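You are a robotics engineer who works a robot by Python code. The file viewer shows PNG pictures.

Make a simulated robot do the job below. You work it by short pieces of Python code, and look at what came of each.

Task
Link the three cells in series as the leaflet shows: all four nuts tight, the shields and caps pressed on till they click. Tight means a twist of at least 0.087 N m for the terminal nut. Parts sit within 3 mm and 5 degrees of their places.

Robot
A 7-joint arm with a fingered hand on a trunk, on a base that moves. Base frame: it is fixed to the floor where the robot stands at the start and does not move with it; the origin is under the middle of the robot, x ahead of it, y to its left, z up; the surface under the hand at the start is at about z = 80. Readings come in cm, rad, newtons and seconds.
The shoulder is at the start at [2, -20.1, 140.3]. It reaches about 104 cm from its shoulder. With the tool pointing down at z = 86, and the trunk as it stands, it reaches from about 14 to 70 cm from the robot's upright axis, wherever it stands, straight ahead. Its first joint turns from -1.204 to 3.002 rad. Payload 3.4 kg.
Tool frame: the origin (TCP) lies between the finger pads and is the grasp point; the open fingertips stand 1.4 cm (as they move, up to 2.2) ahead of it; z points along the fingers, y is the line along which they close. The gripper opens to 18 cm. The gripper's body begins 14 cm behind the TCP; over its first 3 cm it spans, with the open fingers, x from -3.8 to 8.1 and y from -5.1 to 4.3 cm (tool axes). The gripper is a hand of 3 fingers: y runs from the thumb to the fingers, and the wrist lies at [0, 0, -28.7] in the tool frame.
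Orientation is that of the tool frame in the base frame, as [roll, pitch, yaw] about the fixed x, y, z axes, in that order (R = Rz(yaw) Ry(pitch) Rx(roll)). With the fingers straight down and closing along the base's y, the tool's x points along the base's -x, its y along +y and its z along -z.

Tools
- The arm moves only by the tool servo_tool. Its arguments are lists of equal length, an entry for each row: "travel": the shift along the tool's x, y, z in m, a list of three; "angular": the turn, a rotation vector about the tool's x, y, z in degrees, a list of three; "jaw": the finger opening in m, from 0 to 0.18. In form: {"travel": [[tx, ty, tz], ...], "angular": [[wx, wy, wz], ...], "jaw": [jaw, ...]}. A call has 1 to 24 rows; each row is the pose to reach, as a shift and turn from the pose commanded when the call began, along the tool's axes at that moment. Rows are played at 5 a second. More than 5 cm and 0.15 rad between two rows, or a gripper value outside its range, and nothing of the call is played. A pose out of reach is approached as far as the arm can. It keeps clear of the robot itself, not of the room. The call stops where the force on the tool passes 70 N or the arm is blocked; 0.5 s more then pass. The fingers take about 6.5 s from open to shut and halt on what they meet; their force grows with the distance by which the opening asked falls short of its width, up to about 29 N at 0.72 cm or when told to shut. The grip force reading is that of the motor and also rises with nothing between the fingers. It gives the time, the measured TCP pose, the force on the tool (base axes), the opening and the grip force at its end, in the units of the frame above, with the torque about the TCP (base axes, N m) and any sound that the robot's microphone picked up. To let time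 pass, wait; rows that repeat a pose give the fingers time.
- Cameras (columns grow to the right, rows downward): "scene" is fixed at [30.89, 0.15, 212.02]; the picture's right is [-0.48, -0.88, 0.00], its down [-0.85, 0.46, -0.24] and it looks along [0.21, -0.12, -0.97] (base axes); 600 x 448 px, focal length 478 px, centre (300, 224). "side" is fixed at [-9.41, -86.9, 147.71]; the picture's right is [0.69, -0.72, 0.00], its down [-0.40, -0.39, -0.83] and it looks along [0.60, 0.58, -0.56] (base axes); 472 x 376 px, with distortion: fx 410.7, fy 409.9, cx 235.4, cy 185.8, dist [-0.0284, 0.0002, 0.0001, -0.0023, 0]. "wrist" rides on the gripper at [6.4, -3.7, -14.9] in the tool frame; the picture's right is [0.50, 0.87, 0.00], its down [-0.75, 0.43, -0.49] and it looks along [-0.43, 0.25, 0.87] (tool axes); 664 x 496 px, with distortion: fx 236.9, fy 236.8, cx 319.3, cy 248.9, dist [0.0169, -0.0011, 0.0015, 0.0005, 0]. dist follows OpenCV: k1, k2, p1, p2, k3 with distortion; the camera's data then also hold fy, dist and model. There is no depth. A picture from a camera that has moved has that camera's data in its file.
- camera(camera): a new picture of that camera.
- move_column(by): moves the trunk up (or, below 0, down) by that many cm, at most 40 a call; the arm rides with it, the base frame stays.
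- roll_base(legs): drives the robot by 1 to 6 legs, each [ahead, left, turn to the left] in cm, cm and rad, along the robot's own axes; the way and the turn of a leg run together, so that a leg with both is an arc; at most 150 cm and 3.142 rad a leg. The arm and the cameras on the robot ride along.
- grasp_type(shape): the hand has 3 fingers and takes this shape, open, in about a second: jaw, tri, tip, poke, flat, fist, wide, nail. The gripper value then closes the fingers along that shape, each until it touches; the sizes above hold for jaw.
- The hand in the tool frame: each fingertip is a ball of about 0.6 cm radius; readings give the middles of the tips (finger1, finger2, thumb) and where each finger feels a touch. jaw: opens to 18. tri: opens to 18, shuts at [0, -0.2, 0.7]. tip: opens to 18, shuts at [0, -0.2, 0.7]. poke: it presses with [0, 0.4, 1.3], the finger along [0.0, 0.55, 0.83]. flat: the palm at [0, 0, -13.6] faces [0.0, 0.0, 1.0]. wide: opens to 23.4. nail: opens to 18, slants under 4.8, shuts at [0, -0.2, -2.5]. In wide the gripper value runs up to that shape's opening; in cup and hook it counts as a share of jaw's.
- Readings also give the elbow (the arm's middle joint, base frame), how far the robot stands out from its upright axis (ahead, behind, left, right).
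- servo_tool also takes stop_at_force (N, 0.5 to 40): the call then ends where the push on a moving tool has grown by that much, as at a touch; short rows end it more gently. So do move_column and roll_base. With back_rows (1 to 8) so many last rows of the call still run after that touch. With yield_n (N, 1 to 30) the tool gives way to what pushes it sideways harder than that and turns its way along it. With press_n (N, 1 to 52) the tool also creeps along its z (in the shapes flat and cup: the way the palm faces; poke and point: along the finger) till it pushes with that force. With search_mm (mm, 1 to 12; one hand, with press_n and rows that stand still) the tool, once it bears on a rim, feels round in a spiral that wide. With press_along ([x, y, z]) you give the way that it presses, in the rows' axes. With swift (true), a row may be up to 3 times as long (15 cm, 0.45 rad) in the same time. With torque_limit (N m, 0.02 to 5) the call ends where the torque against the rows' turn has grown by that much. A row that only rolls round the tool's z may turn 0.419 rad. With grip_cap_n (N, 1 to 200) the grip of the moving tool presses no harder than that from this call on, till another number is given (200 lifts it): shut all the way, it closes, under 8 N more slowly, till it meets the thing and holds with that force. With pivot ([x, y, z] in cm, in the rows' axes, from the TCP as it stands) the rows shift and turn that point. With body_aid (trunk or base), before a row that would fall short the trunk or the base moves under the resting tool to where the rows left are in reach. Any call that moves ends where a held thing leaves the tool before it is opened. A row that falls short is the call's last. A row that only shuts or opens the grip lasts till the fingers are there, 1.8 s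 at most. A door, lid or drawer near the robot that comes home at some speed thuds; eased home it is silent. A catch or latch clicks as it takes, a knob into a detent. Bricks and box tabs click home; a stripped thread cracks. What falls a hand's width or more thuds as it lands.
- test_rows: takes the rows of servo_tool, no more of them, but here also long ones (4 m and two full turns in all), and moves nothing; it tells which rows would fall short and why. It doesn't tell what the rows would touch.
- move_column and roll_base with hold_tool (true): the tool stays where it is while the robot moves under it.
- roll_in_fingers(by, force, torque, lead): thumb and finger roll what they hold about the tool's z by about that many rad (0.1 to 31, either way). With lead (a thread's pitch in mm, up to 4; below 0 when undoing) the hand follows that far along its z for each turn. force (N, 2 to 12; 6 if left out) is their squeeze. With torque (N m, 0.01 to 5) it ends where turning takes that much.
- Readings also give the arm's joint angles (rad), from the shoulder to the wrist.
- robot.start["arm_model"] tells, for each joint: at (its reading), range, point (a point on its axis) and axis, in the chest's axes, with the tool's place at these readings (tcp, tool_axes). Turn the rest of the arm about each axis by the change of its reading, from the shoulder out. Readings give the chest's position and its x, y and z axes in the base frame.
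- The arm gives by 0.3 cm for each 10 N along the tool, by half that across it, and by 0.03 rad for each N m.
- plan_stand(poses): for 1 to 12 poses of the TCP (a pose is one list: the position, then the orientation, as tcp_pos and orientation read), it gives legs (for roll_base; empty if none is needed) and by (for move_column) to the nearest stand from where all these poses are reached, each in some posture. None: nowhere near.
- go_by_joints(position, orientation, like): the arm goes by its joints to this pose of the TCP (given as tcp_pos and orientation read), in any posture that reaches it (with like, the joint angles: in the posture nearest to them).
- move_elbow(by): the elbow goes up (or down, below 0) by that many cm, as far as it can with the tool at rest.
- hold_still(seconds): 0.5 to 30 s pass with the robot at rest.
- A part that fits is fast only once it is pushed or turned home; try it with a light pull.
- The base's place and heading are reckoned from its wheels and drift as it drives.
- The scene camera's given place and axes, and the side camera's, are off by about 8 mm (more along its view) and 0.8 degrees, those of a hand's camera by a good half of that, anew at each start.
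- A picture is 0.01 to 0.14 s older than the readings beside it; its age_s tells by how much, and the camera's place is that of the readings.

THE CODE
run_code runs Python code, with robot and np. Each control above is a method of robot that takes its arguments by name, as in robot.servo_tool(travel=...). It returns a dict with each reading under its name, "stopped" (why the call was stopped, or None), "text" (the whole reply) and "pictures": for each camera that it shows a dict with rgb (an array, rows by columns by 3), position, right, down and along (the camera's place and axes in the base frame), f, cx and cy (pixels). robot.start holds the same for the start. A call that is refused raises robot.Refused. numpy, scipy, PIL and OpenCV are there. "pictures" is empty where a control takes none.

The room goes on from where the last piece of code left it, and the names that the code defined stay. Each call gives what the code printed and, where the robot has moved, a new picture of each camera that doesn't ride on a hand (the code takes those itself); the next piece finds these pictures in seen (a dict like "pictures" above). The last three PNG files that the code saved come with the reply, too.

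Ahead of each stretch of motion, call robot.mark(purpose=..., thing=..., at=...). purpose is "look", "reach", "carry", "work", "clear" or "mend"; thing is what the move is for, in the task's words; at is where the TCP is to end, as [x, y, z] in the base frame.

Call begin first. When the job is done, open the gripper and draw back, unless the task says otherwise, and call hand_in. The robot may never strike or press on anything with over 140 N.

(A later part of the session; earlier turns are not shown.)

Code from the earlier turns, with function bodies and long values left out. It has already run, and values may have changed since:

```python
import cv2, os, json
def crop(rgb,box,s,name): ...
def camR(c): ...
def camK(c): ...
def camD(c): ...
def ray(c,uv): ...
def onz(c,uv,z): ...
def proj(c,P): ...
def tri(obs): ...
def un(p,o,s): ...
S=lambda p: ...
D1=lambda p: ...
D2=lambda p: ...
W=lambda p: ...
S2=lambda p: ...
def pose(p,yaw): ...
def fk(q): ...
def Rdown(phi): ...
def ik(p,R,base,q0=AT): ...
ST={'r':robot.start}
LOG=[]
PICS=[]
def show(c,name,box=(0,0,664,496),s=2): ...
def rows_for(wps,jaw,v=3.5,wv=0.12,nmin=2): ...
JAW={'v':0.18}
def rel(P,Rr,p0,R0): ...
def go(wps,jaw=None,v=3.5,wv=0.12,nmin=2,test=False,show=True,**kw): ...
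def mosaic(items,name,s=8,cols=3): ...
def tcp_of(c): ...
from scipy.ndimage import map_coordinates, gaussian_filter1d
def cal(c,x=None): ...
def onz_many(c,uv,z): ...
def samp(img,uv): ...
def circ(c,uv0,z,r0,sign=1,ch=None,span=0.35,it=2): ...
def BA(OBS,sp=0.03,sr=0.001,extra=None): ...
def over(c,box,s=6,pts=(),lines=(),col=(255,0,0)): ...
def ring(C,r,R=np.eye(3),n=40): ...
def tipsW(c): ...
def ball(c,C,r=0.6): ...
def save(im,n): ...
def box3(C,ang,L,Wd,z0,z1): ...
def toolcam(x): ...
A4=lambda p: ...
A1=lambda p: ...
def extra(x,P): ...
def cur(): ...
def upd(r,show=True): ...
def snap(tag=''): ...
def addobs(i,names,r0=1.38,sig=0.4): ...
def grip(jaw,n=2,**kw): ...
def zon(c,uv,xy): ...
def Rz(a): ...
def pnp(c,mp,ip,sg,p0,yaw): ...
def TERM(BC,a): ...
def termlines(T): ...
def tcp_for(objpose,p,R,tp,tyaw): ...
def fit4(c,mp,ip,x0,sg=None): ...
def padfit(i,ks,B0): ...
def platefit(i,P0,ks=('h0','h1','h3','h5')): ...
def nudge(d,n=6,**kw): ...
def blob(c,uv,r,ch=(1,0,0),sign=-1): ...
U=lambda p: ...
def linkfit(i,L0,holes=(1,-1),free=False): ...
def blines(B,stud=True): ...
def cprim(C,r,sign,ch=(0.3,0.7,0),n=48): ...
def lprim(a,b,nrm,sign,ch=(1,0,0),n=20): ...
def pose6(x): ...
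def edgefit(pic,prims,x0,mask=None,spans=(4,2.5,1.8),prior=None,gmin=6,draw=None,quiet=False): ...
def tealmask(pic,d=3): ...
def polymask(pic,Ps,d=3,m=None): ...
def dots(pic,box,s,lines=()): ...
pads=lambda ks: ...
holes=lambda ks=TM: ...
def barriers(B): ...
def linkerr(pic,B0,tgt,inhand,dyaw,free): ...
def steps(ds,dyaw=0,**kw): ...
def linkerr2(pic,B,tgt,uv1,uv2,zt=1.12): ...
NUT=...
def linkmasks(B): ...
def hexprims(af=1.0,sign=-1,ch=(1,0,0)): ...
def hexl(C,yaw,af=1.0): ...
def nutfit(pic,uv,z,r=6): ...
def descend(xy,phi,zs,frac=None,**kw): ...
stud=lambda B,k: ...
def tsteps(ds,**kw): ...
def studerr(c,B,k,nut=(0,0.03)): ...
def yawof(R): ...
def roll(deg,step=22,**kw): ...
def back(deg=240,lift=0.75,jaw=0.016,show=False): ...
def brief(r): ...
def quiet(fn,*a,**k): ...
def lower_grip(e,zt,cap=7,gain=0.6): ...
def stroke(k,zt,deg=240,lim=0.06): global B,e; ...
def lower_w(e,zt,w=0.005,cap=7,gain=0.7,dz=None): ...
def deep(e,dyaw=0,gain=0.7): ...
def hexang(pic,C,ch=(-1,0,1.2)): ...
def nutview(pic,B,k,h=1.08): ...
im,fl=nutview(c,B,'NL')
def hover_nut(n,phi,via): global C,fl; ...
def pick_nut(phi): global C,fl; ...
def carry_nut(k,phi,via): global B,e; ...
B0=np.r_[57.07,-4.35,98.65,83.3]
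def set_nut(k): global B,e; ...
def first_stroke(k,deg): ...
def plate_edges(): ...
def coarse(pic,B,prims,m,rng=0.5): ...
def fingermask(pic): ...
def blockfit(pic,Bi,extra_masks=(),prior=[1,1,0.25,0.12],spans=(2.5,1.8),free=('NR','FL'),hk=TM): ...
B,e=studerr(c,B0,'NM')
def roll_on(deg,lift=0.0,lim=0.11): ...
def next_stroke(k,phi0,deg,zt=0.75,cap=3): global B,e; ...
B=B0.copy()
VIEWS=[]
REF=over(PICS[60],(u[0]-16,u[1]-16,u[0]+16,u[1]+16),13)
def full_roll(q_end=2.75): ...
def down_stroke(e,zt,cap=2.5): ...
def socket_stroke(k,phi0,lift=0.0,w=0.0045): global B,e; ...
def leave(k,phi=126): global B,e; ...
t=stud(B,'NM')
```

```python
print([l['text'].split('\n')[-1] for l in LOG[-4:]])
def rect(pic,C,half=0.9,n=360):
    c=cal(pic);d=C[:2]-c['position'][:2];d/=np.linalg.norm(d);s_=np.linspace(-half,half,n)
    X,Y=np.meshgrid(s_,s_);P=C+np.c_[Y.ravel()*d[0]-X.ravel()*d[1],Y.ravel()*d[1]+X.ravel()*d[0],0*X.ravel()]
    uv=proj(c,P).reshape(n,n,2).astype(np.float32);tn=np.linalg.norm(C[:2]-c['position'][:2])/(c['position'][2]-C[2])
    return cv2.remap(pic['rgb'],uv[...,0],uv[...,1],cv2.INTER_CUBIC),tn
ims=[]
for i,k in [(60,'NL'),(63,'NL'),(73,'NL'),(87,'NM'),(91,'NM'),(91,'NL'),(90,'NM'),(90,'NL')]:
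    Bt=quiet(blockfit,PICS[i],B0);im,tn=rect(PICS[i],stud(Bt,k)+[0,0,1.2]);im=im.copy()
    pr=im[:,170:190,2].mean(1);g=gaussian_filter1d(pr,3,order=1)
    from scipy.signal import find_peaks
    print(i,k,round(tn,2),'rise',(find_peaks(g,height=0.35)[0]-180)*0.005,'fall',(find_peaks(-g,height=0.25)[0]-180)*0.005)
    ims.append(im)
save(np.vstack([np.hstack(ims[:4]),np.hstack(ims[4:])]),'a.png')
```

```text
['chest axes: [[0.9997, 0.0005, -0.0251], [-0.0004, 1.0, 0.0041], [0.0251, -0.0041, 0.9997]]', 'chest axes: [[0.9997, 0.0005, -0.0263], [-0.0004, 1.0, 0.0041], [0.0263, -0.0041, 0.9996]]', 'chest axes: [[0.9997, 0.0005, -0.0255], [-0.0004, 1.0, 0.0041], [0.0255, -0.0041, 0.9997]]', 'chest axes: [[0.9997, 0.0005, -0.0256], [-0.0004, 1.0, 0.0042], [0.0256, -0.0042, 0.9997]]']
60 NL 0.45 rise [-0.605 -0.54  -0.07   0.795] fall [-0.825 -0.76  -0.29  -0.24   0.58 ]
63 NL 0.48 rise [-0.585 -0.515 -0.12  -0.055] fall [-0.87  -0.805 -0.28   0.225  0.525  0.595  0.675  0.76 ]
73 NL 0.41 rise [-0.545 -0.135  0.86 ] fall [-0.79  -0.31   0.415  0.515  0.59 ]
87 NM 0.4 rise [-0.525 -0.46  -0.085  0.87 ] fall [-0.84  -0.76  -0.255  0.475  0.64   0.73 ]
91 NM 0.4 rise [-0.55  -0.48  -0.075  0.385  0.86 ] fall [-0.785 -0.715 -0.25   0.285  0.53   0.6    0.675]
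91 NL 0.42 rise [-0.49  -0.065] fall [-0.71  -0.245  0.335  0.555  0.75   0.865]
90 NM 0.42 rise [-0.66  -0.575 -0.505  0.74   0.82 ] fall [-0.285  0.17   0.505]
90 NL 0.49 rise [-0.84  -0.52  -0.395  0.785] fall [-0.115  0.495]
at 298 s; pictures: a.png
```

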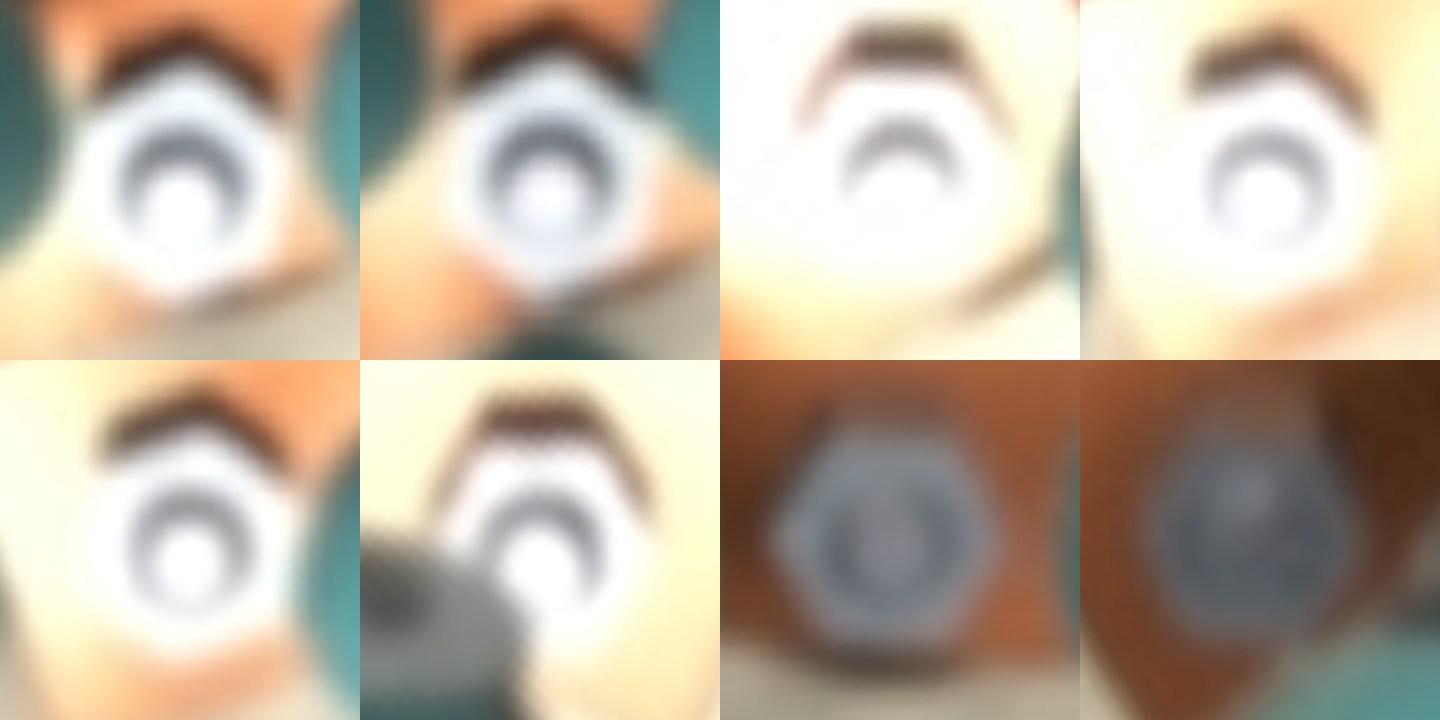

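```python
def wind(phi,lift=0.0,jaw=0.014):
    p,R=cur();dg=(phi-yawof(R)+20)%360-20;JAW['v']=jaw
    dg=min(dg,np.degrees(ST['r']['joint angles'][6]+2.85))
    n=max(1,int(np.ceil(abs(dg)/22)));a=np.linspace(0,-dg,n+1)[1:]
    t=[[0,0,-lift*0.004],[0,0,-lift/100]]+[[0,0,-lift/100]]*n
    r=upd(robot.servo_tool(travel=t,angular=[[0,0,0]]*2+[[0,0,float(x)] for x in a],jaw=[jaw]*len(t)),False);brief(r)
def view(k):
    global B,e
    c=snap('top');B,e=studerr(c,B,k);im,tn=rect(c,stud(B,k)+[0,0,1.2]);VIEWS.append(np.clip(im*(235/max(120,im[120:240,120:240].max())),0,255).astype(np.uint8))
def down_stroke(e,zt,cap=2.8):
    d=np.array([0.7*e[0],0.7*e[1],e[2]-zt])/100;j=JAW['v'];JAW['v']=0.003
    r=upd(robot.servo_tool(travel=[(d*[1,1,0.5]).tolist()]+[d.tolist()]*3,angular=[[0,0,0]]*4,jaw=[j]*3+[0.003],grip_cap_n=cap),False);brief(r);print(r['fingertips'],r.get('touch'))
    if not r.get('touch') and r['ft_force'][2]<1.5: print('NO TOUCH');return {'stopped':'no touch'}
    return full_roll()
robot.mark(purpose='work',thing='terminal nut',at=[t[0],t[1],100.6])
wind(295,-1.0);view('NM')
r=down_stroke(e,0.6)
if not r['stopped']:
    wind(126,0.8);view('NM')
save(np.hstack(VIEWS[-2:]),'b.png')
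```

```text
t 301.0 F [-0.1, -0.5, 0.3] T [0.03, 0.01, -0.06] w 1.3 g 0.1 q7 -2.347 elb 125.54 stop None []
pic 92 top [ 50.894  -3.636 101.458] [179.889   0.71  -65.208]
edgefit [57.05  -4.348 98.67  83.366] n 229 med 0.11
stud top in tool rel nut [ 0.066 -0.118  1.487]
t 302.5 F [-0.5, 0.4, 0.2] T [0.03, 0.0, -0.01] w 0.6 g 2.8 q7 -2.349 elb 124.75 stop None []
[[0.83, 0.48, 0.64], [-0.91, 0.58, 0.78], [0.02, -1.01, 0.71]] [[0.41, 0.35, 0.93], [-0.56, 0.33, 1.03], [-0.06, -0.62, 0.98]]
t 306.5 F [-1.8, -0.6, 6.8] T [0.0, 0.02, -0.01] w 0.52 g 2.4 q7 2.747 elb 125.17 stop None []
[[0.42, 0.22, 0.54], [-0.43, 0.3, 0.62], [0.06, -0.58, 0.57]] [[0.4, 0.01, 0.95], [-0.47, 0.19, 1.16], [-0.03, -0.45, 0.95]]
t 308.6 F [0.5, 0.1, 0.0] T [0.04, -0.01, 0.02] w 1.39 g 0.1 q7 0.59 elb 125.29 stop None []
pic 93 top [ 51.055  -3.823 101.534] [-179.885   -0.805  126.156]
edgefit [56.892 -4.418 98.84  83.387] n 175 med 0.29
stud top in tool rel nut [ 0.198 -0.143  1.398]
at 309 s; pictures: scene, side, a.png, b.png
```

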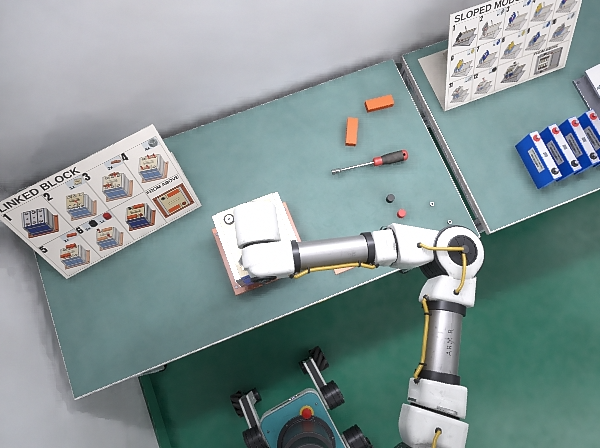

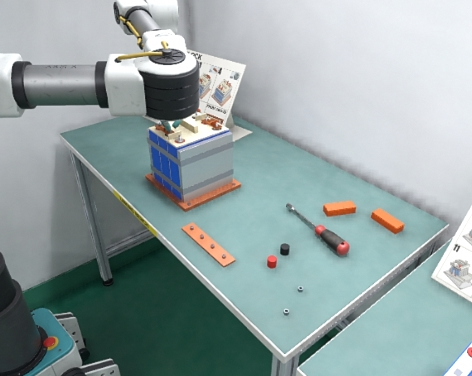

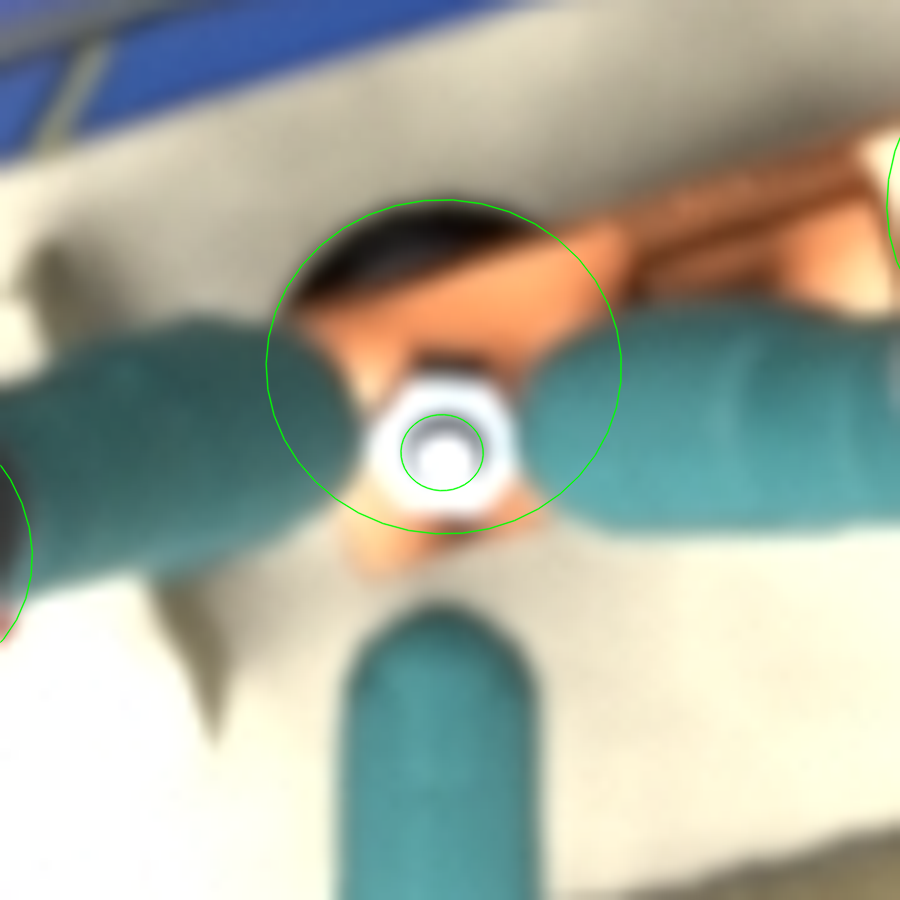

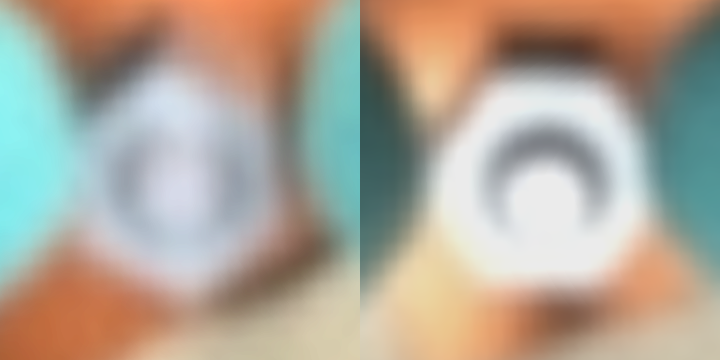

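```python
sc=robot.camera(camera='scene')['pictures']['scene'];sd=robot.camera(camera='side')['pictures']['side']
crop(sc['rgb'],(0,0,600,448),2,'a.png');crop(sd['rgb'],(0,0,472,376),2,'b.png')
for i,c in enumerate(PICS): print(i,c['tag'],c['p'].round(1),round(yawof(c['R'])),end=' | ')
print()
for l in LOG[-60:]: print(l['time'],l['tcp_pos'],round(np.degrees(l['orientation'][2])),l['joint angles'][6],l['elbow'][2])
show(PICS[32],'c.png')
```

```text
0 start [ 30.5 -57.  113.8] 180 | 1 standA [ 43.6 -44.6 114. ] 180 | 2 overblock1 [ 56.  -10.8 103.8] 160 | 3 overblock2 [ 59.8   5.  102.1] 147 | 4 overplate [62.7 35.1 99. ] 127 | 5 plate2 [62.6 34.9 86.3] 127 | 6 plate3 [60.7 35.2 82.3] 126 | 7 plategrip [60.7 35.2 82.3] 126 | 8 plateover [ 58.2  -4.5 103.4] 79 | 9 platelow [ 57.9  -4.5 100.7] 77 | 10 plateseat [ 57.9  -4.6 100. ] 77 | 11 plateseat2 [ 58.   -4.6 100. ] 77 | 12 plateseat3 [58.  -4.6 99.9] 77 | 13 afterplate [ 57.6  -8.1 104.2] 100 | 14 link1a [ 55.4 -28.3  90.1] 154 | 15 link1b [ 58.1 -27.4  82.6] 154 | 16 link1c [ 58.1 -27.5  81.5] 154 | 17 link1grip [ 58.  -27.4  81.5] 154 | 18 link1lift [ 58.  -27.5  84.5] 154 | 19 link1over [ 52.3  -1.  102.3] 82 | 20 link1over2 [ 52.   -1.4 101.4] 82 | 21 again [ 52.   -1.4 101.4] 82 | 22 link1in [ 52.2  -1.2 100.2] 82 | 23 link2a [81.2 -6.  85. ] 121 | 24 link2b [81.1 -6.1 81.4] 121 | 25 link2grip [81.1 -6.  81.5] 121 | 26 link2lift [81.  -5.9 85.5] 121 | 27 link2over [ 63.6  -7.8 102.2] 83 | 28 link2over2 [ 63.7  -7.6 101.5] 82 | 29 link2in [ 63.5  -7.5 100.6] 82 | 30 link2rel [ 63.6  -7.4 100.7] 82 | 31 afterlinks [ 62.1  -8.  105.1] 88 | 32 standB [ 46.8  -8.  105.1] 88 | 33 nutA1 [ 39.4 -12.6  84.6] 100 | 34 nutA2 [ 39.8 -12.7  81.4] 116 | 35 nutA3 [ 39.7 -12.7  81.4] 117 | 36 nutA4 [ 39.6 -12.7  84.2] 117 | 37 nutA5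 [ 51.8   1.4 103. ] 113 | 38 nutA6 [ 51.5   1.3 101.5] 113 | 39 nutA7 [ 51.6   1.5 100.8] 113 | 40 nutA8 [ 51.7   1.3 100.6] 113 | 41 nutA9 [ 51.5   1.4 101.4] 194 | 42 nutA10 [ 51.6   1.3 101.3] 240 | 43 nutA11 [ 51.6   1.3 100.5] 240 | 44 nutA12 [ 51.6   1.2 100.5] 0 | 45 nutA13 [ 51.7   1.3 101.5] 240 | 46 stroke [ 51.6   1.3 100.8] 0 | 47 top [ 51.6   1.3 101.4] 240 | 48 stroke [ 51.6   1.1 100.8] 0 | 49 top [ 51.7   1.3 101.3] 240 | 50 down [ 51.4   1.3 100.4] 240 | 51 grip [ 51.4   1.3 100.4] 240 | 52 stroke [ 51.9   1.3 100.4] 210 | 53 top [ 51.8   1.2 101.3] 329 | 54 grip [ 51.6   1.2 100.9] 329 | 55 stroke [ 51.6   1.2 100.8] 10 | 56 top [ 51.5   1.3 101.3] 240 | 57 top [ 51.7   1.4 101.5] 317 | 58 socket [ 51.7   1.3 100.6] 316 | 59 stroke [ 51.6   1.4 100.9] 7 | 60 top [ 51.7   1.3 101.3] 127 | 61 down [ 51.5   1.5 100.7] 133 | 62 grip [ 51.5   1.3 100.9] 134 | 63 top [ 51.5   1.2 100.7] 124 | 64 down [ 51.5   1.2 100.3] 123 | 65 grip [ 51.3   1.3 100.3] 133 | 66 twist [ 51.4   1.6 100.3] 114 | 67 twist [ 51.4   1.5 100.7] 94 | 68 top [ 51.6   1.4 100.5] 124 | 69 grip [ 51.5   1.3 100.3] 124 | 70 grip [ 51.5   1.4 100.3] 124 | 71 twist [ 51.1   0.9 100.3] 110 | 72 twist [ 51.    1.  100.3] 107 | 73 afterA [ 51.3   1.1 103.3] 107 | 74 nuthover [ 36.6 -29.4  84.5] 270 | 75 nutdown [ 36.6 -29.4  81.4] 248 | 76 nutgrip [ 36.7 -29.3  81.4] 248 | 77 nutover [ 51.2  -3.9 102.9] 320 | 78 nutover2 [ 51.1  -3.6 101.6] 320 | 79 nuton [ 51.1  -3.6 100.7] 320 | 80 top [ 51.1  -3.5 101.2] 320 | 81 stroke [ 50.9  -3.8 100.6] 249 | 82 again [ 50.9  -3.8 100.6] 249 | 83 top [ 50.7  -3.7 101.4] 320 | 84 top [ 51.1  -3.8 101.3] 320 | 85 top [ 51.   -3.6 101.4] 320 | 86 leave [ 51.1  -3.7 102.9] 332 | 87 leave [ 51.   -3.6 102.9] 126 | 88 top [ 51.2  -3.6 102.8] 320 | 89 socket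 [ 51.   -3.7 100.9] 320 | 90 leave [ 50.8  -3.6 102.5] 332 | 91 leave [ 51.   -3.9 102.4] 126 | 92 top [ 50.9  -3.6 101.5] 295 | 93 top [ 51.1  -3.8 101.5] 126 | 
159.9 [51.61, 1.28, 100.86] -31 -2.88 123.51
164.5 [51.6, 1.23, 100.89] 10 2.683 117.84
168.3 [51.67, 1.33, 101.33] -120 -1.307 123.67
169.8 [51.6, 1.33, 101.29] -43 -2.653 124.37
171.3 [51.64, 1.32, 100.68] -43 -2.655 123.96
172.1 [51.64, 1.33, 100.69] -43 -2.655 123.91
176.7 [51.61, 1.37, 100.86] 7 2.756 123.45
180.3 [51.53, 1.46, 101.32] 127 0.663 124.19
181.7 [51.48, 1.43, 100.77] 133 0.545 123.8
183.8 [51.61, 1.44, 100.9] 134 0.541 123.76
185.0 [51.59, 1.33, 100.68] 124 0.721 123.36
186.3 [51.47, 1.27, 100.43] 123 0.721 123.55
188.7 [51.23, 1.17, 100.29] 133 0.543 123.31
190.7 [51.35, 1.55, 100.44] 114 0.887 122.89
192.8 [51.27, 1.48, 100.76] 94 1.237 122.85
195.6 [51.4, 1.4, 100.75] 124 0.714 123.25
196.7 [51.46, 1.31, 100.33] 124 0.717 122.86
197.9 [51.46, 1.35, 100.33] 124 0.716 122.86
198.9 [51.47, 1.57, 100.33] 124 0.712 122.62
199.7 [51.5, 1.47, 100.37] 124 0.714 122.62
200.9 [51.19, 0.97, 100.28] 111 0.942 122.65
202.2 [51.07, 1.1, 100.36] 107 1.002 122.62
203.9 [51.21, 1.2, 103.35] 107 1.011 125.84
209.2 [36.43, -29.28, 85.95] -90 -2.347 124.97
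209.8 [36.49, -29.37, 84.5] -90 -2.344 124.79
212.3 [36.8, -29.47, 81.45] -112 -1.948 123.44
213.7 [36.83, -29.44, 81.45] -112 -1.948 123.44
217.7 [50.97, -3.73, 102.94] -40 -2.78 124.11
218.8 [51.23, -3.51, 101.75] -40 -2.779 123.04
221.3 [51.12, -3.46, 100.84] -40 -2.782 122.98
225.9 [50.95, -3.46, 100.71] 5 2.7 117.64
230.7 [51.14, -3.52, 101.27] -40 -2.786 123.96
232.4 [51.04, -3.6, 100.6] -40 -2.784 123.53
234.0 [50.89, -3.75, 100.63] -111 -1.55 123.34
237.6 [50.92, -3.64, 100.79] 6 2.69 121.73
242.5 [50.86, -3.64, 101.49] -40 -2.784 124.56
244.0 [51.09, -3.6, 100.73] -40 -2.786 124.11
248.2 [51.03, -3.68, 101.07] 5 2.712 122.5
253.6 [51.15, -3.66, 101.38] -40 -2.791 123.51
255.0 [51.07, -3.57, 100.85] -40 -2.791 123.41
259.2 [51.07, -3.74, 101.04] 5 2.698 121.72
264.6 [51.07, -3.6, 101.41] -40 -2.779 124.22
266.5 [51.12, -3.6, 100.88] -40 -2.782 123.57
268.9 [51.11, -3.57, 100.9] -159 -0.717 123.18
271.4 [51.11, -3.62, 102.97] -28 -2.995 124.02
273.5 [51.01, -3.75, 100.75] -28 -3.002 126.21
276.2 [51.11, -3.49, 101.06] -158 -0.721 126.43
279.4 [51.06, -3.59, 100.93] 3 2.749 126.67
282.3 [51.06, -3.54, 102.78] 127 0.593 126.84
284.7 [51.11, -3.53, 102.81] -40 -2.779 126.36
286.5 [51.08, -3.63, 101.07] -40 -2.784 125.31
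288.4 [50.84, -3.66, 100.5] -129 -1.241 123.55
290.7 [50.92, -3.56, 102.38] -28 -2.997 124.93
291.7 [51.0, -3.8, 101.63] -28 -3.004 125.85
296.1 [50.99, -3.68, 101.56] 2 2.763 126.5
298.4 [50.98, -3.77, 102.43] 126 0.592 126.77
301.0 [50.95, -3.7, 101.36] -65 -2.347 125.54
302.5 [51.04, -3.66, 100.5] -65 -2.349 124.75
306.5 [51.11, -3.82, 100.97] 2 2.747 125.17
308.6 [51.2, -3.5, 101.43] 126 0.59 125.29
at 309 s; pictures: a.png, b.png, c.png
```

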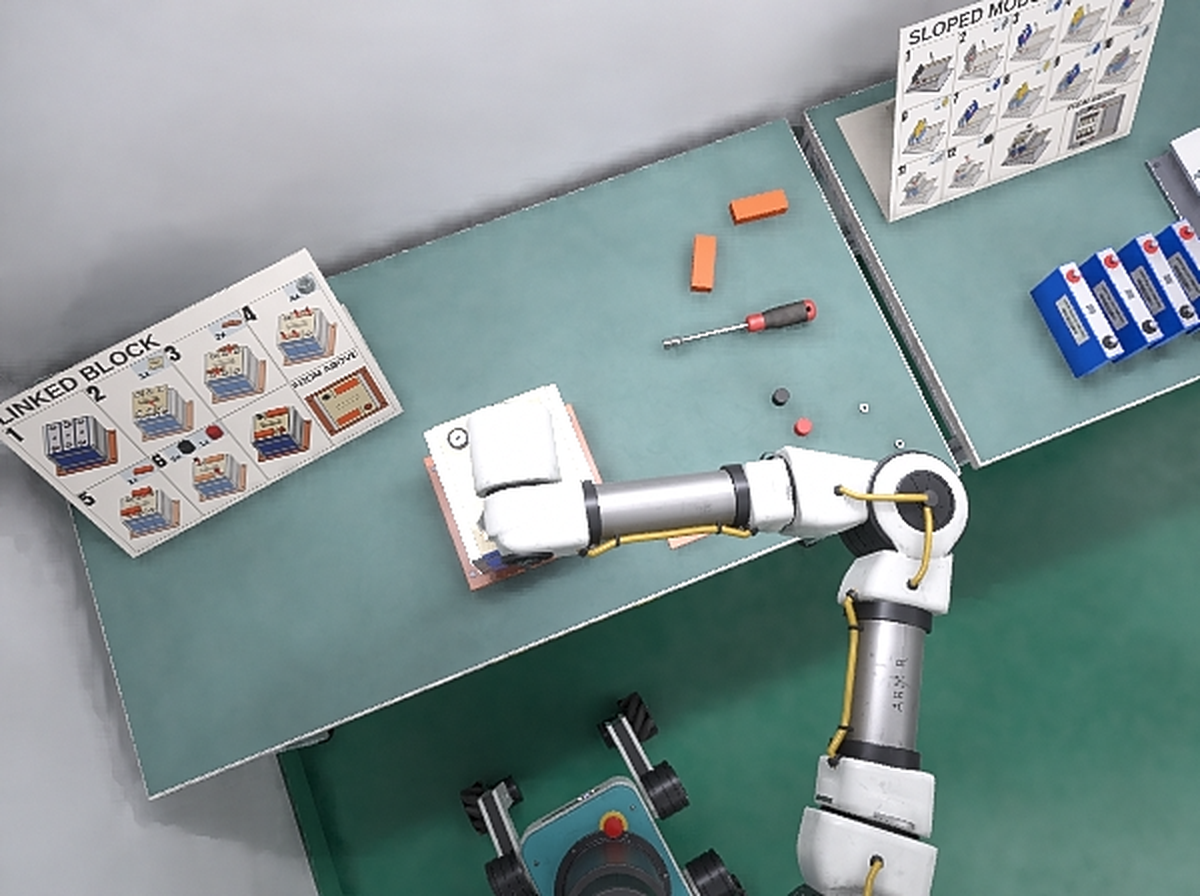

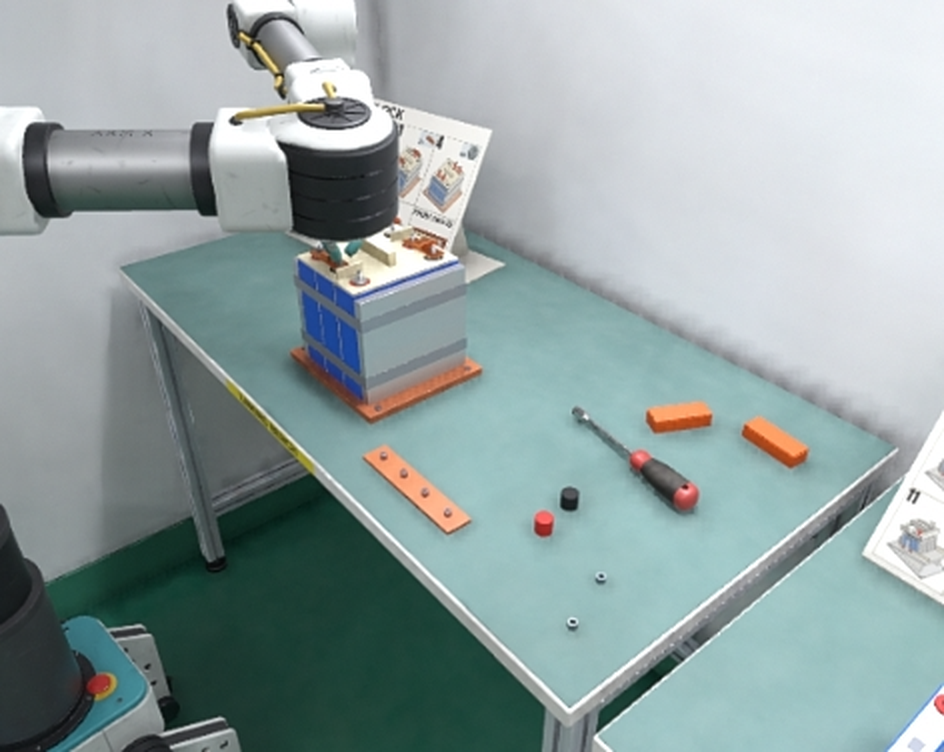

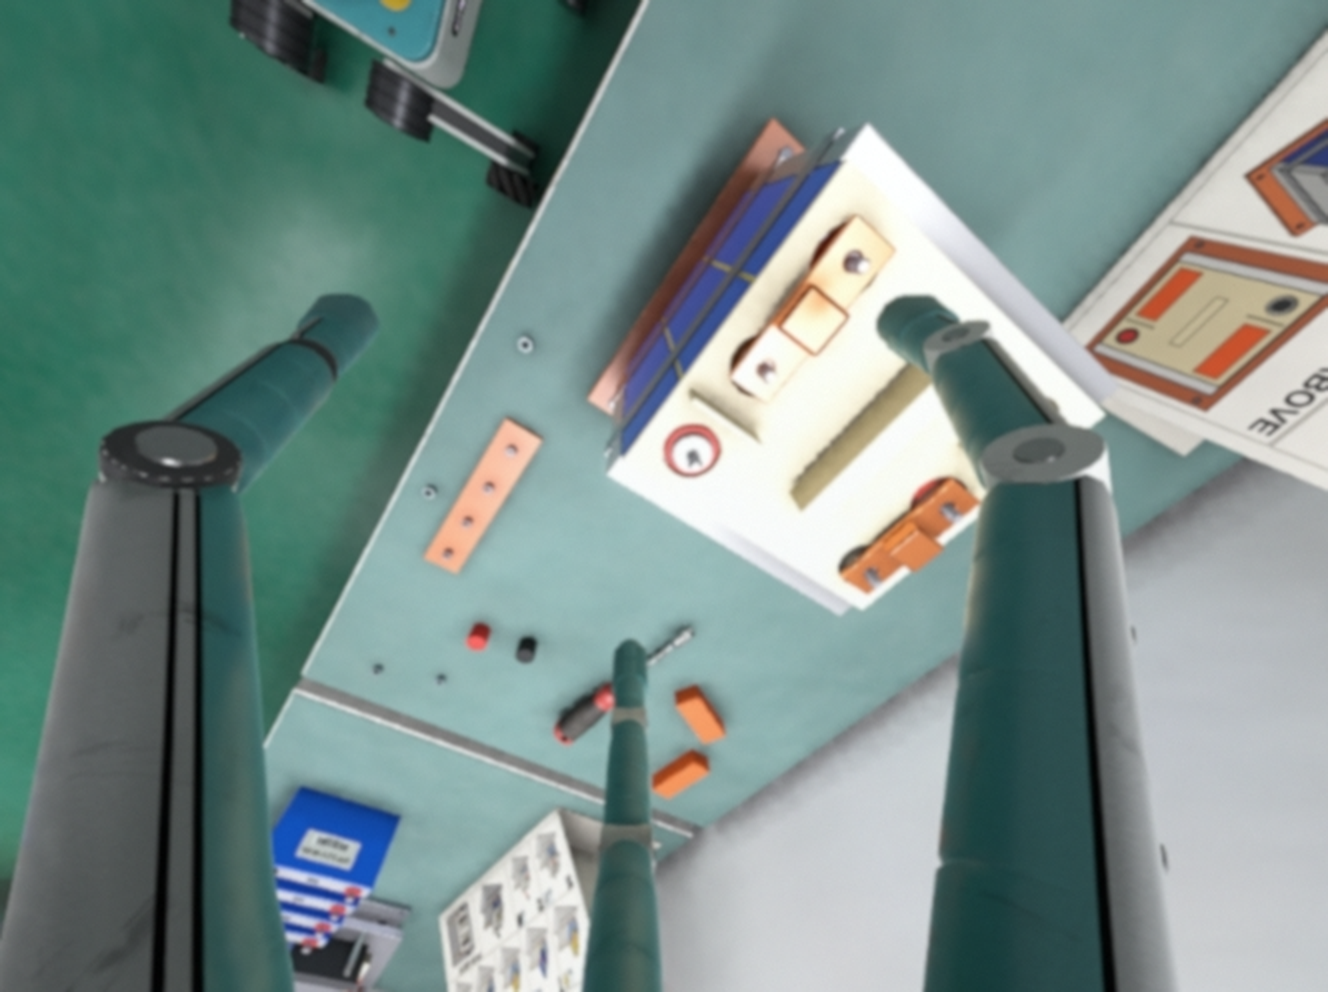

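```python
hover_nut(NUT['C'],232,[((51,-4.2,104.5),130),((48.5,-22,103),165)])
print((fl+30)%60)
```

```text
t 312.8 F [0.1, 0.3, 0.3] T [0.0, -0.01, 0.01] w 2.59 g 0.0 q7 -2.435 elb 123.88 stop None []
pic 94 nuthover [ 45.741 -54.097  84.62 ] [ 179.969   -0.286 -127.677]
nut [ 45.109 -54.111  80.87 ] hole r 0.264 outer 0.56 flat normal 41.8 strength 5.6 tool [0.378 0.49  3.752]
11.847306204362496
at 313 s; pictures: scene, side, a.png
```

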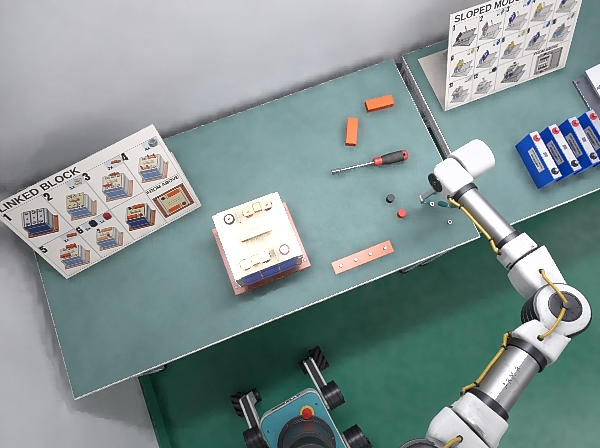

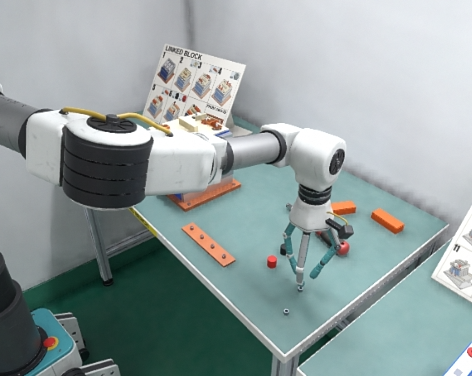

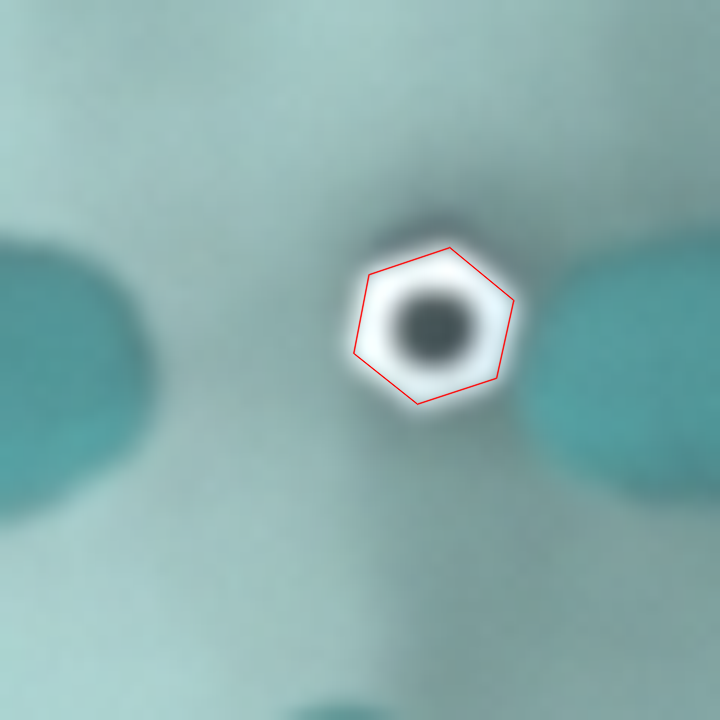

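```python
ok=pick_nut(251.5);print(ok)
c=snap('nutgrip');C,_=nutfit(c,(315,231.5),c['p'][2]-0.62);IH=(c['R'].T@(C-c['p']))[:2];print(IH)
mosaic([(PICS[-2],(275,195,355,275)),(c,(275,195,355,275))],'a.png',8,2)
```

```text
t 315.2 F [-0.1, 0.4, -1.0] T [-0.01, 0.05, 0.0] w 1.85 g 0.0 q7 -2.779 elb 122.59 stop stopped in row 9: the force on the tool changed by as much as was asked; the commanded pose now lies on the row's line, as far along as the tool got []
None
pic 95 nutdown [ 45.137 -54.103  81.435] [-179.929    0.176 -108.761]
nut [ 45.05  -53.992  80.815] hole r 0.286 outer 0.56 flat normal 42.8 strength 7.1 tool [-0.075  0.119  0.62 ]
t 316.6 F [0.1, -0.5, 0.5] T [-0.05, 0.0, 0.01] w 0.7 g 6.2 q7 -2.777 elb 122.59 stop None []
[[0.87, 0.48, 0.64], [-0.75, 0.41, 0.69], [-0.01, -0.81, 0.61]] [[0.52, 0.28, 0.72], [-0.51, 0.37, 0.61], [-0.03, -0.4, 0.74]]
True
pic 96 nutgrip [ 45.151 -54.1    81.436] [-179.919    0.192 -108.764]
nut [ 44.998 -54.047  80.816] hole r 0.282 outer 0.515 flat normal 11.8 strength 2.3 tool [0.001 0.163 0.62 ]
[0.001 0.163]
at 317 s; pictures: scene, side, a.png
```

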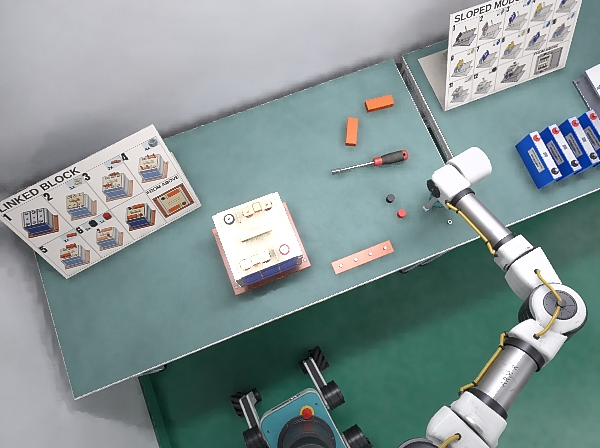

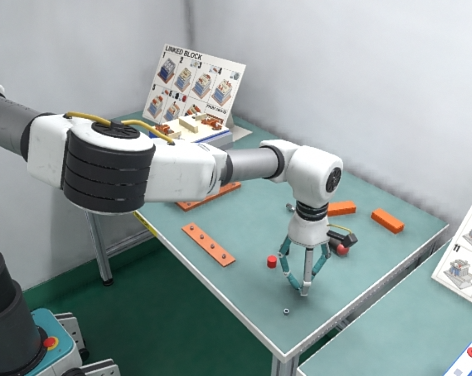

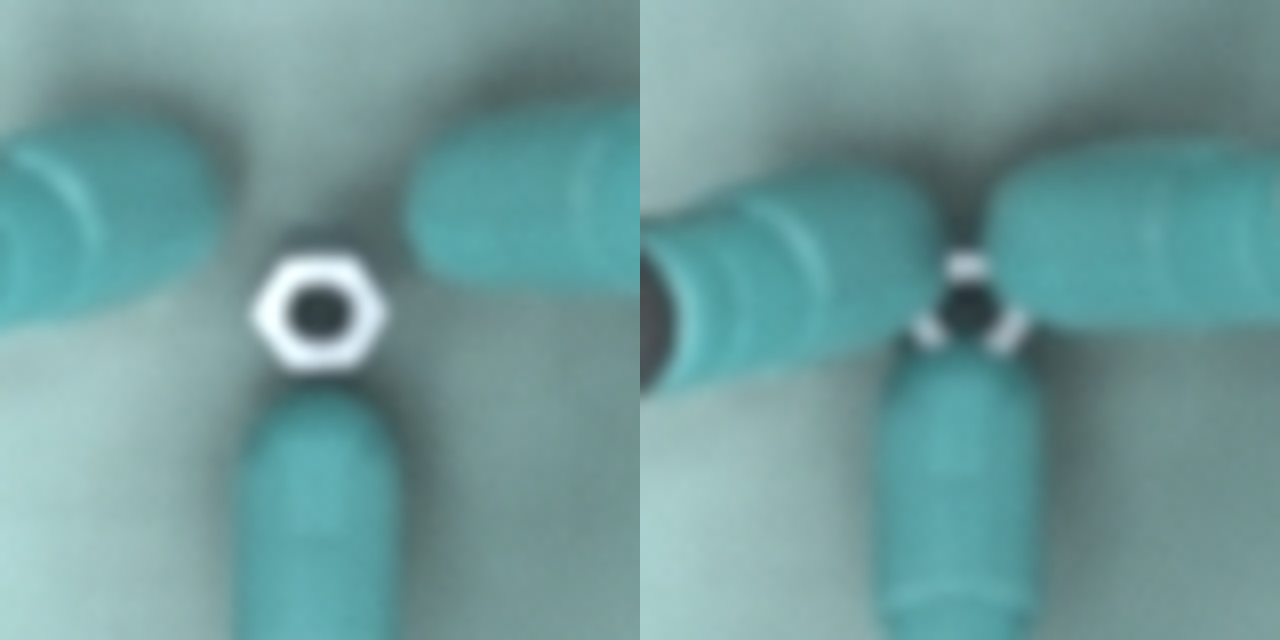

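```python
t=stud(B0,'FM');print(t,stud(B0,'FR'))
p,R=cur()
via=[((50,-42,97),275),((58,-20,104.5),305)]
go([(p+[0,0,3],R)]+via+[((t[0]-0.5,t[1]-0.9,104),320),((t[0],t[1],102.8),320)],test=True)
```

```text
[63.128 -5.062 98.65 ] [ 62.545 -10.028  98.65 ]
20 would fall short: row 18, 19, 20 (row 18: joint 7 at its end (1 is at the shoulder); short by 3.0 cm and 0.052 rad; another posture of the arm reaches the last pose; with body_aid the robot looks for a place from which the rows are in reach)
fingertips at the last pose, as now bent (base frame): [[63.3, -5.9, 102.1], [62.0, -4.8, 102.1], [63.4, -4.3, 102.1]]
at 317 s; pictures: scene, side
```

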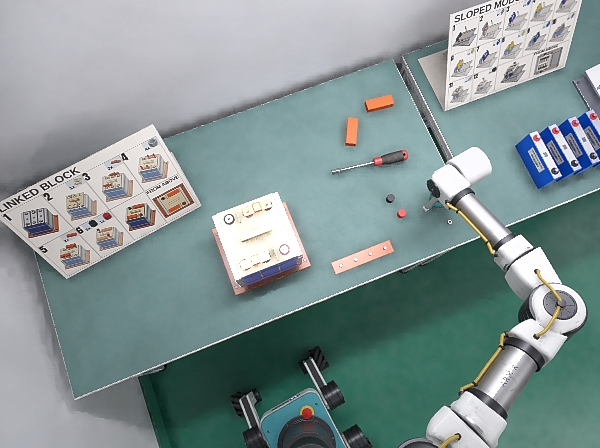

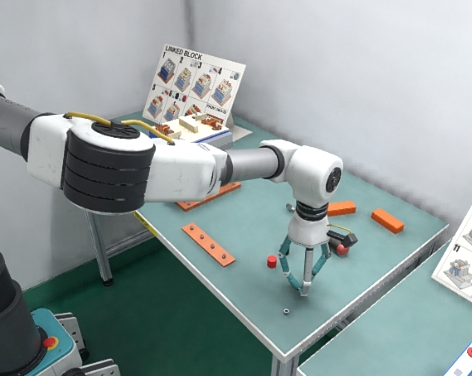

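```python
via=[((50,-42,97),262),((58,-20,104.5),286)]
r=go([(p+[0,0,3],R)]+via+[((t[0]-0.5,t[1]-0.9,104),302),((t[0],t[1],102.8),302)],test=True)
if 'fall short' not in r['text'] or 'no row' in r['text']:
    carry_nut('FM',302,via)
```

```text
20 every row is in reach
fingertips at the last pose, as now bent (base frame): [[63.0, -6.0, 102.1], [62.1, -4.5, 102.1], [63.6, -4.5, 102.1]]
t 321.4 F [-0.4, 0.5, 0.2] T [0.02, 0.0, 0.0] w 0.7 g 5.8 q7 -2.756 elb 125.69 stop None []
pic 97 nutover [ 63.074  -4.844 102.855] [-179.82    -0.305  -58.017]
edgefit [57.251 -4.434 98.819 83.254] n 124 med 0.11
stud top in tool rel nut [ 0.37  -0.058  2.737]
at 321 s; pictures: scene, side, a.png, b.png
```

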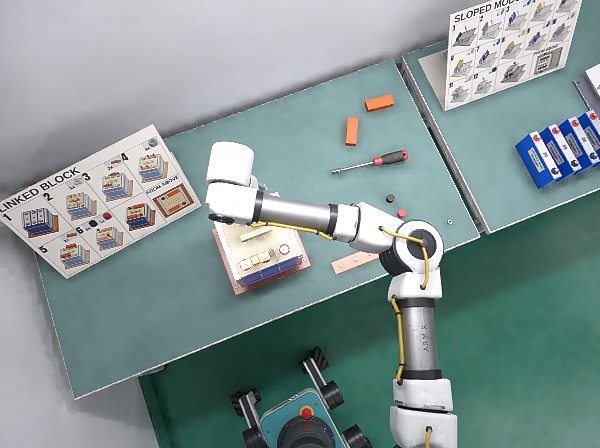

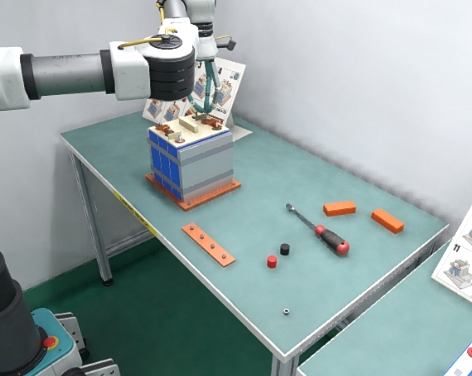

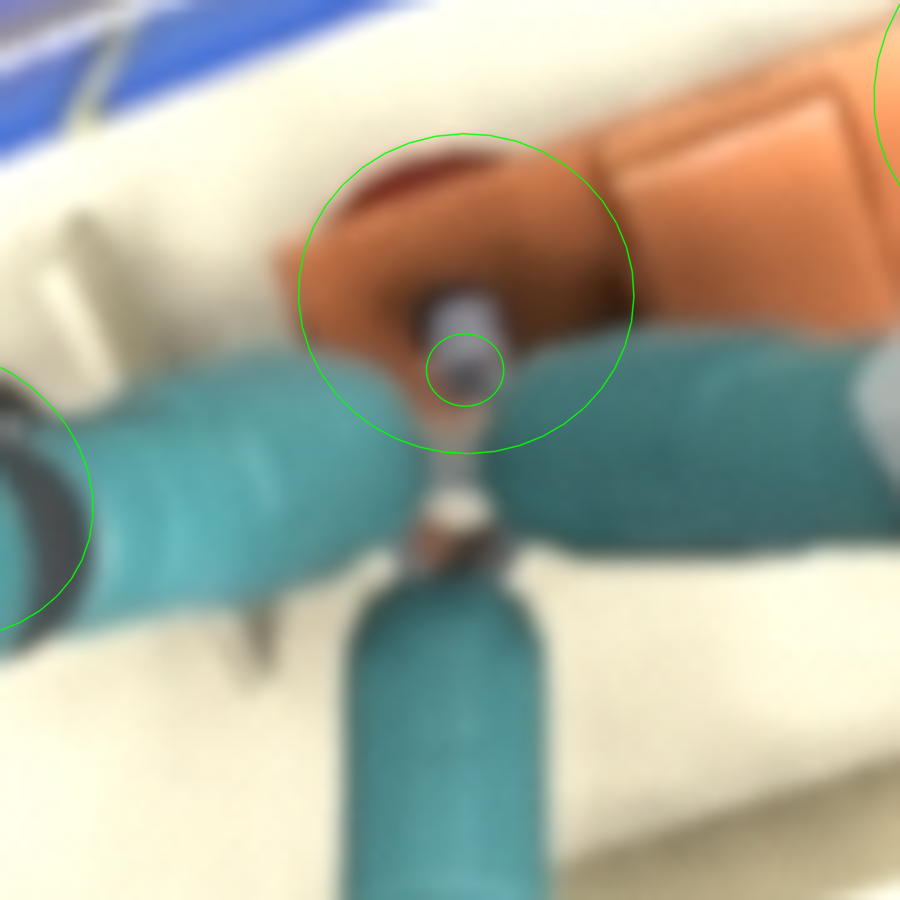

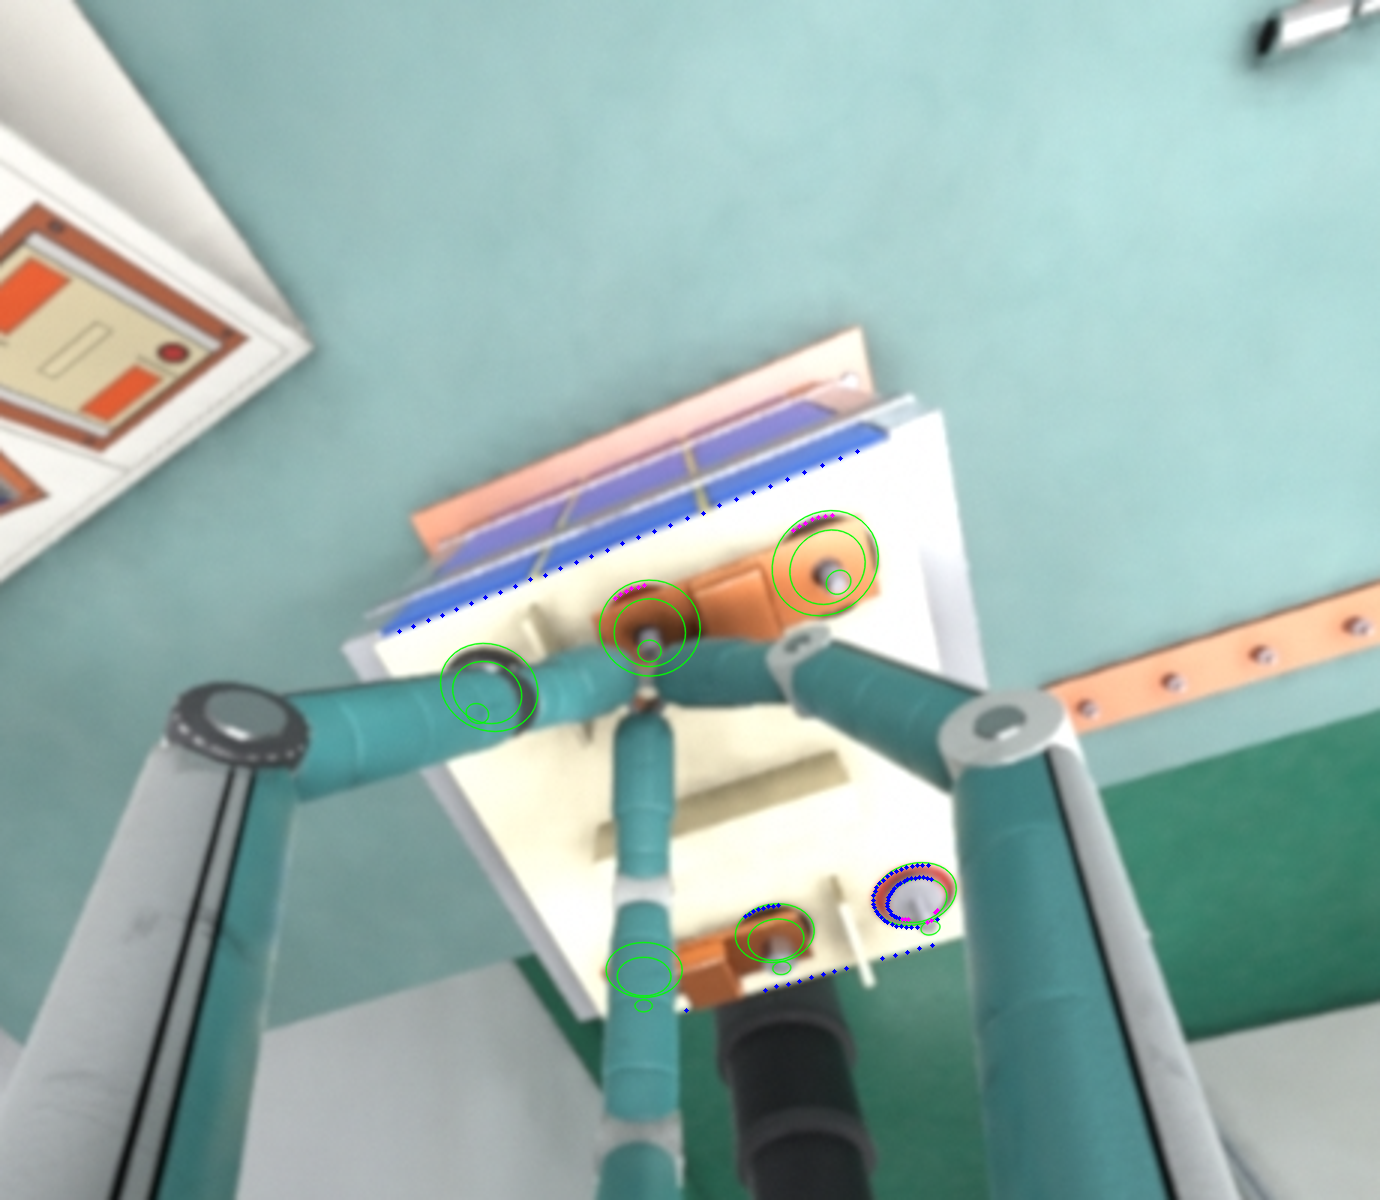

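```python
set_nut('FM')
mosaic([(PICS[-2],(275,190,355,270)),(PICS[-1],(275,190,355,270)),(PICS[79],(275,190,355,270))],'b.png',6,3)
```

```text
t 322.5 F [1.2, 0.6, -0.3] T [0.01, 0.01, 0.02] w 0.7 g 6.0 q7 -2.766 elb 125.32 stop None []
pic 98 nutover2 [ 63.276  -4.991 101.779] [-179.755   -0.229  -57.988]
edgefit [57.222 -4.285 98.757 83.384] n 145 med 0.21
stud top in tool rel nut [-0.008 -0.162  1.722]
t 324.5 F [0.8, -1.3, 1.8] T [-0.03, -0.02, 0.01] w 0.7 g 5.6 q7 -2.768 elb 124.93 stop stopped in row 8: the force on the tool changed by as much as was asked; the commanded pose now lies on the row's line, as far along as the tool got []
[[0.9, 0.43, 0.67], [-0.75, 0.41, 0.69], [-0.01, -0.81, 0.61]] [[0.56, 0.26, 0.67], [-0.44, 0.26, 0.71], [-0.02, -0.37, 0.71]]
pic 99 nuton [ 63.394  -5.031 101.185] [-179.742   -0.252  -58.019]
edgefit [57.24  -4.387 98.739 83.351] n 133 med 0.21
stud top in tool rel nut [-0.004 -0.045  1.146]
at 325 s; pictures: scene, side, a.png, b.png
```

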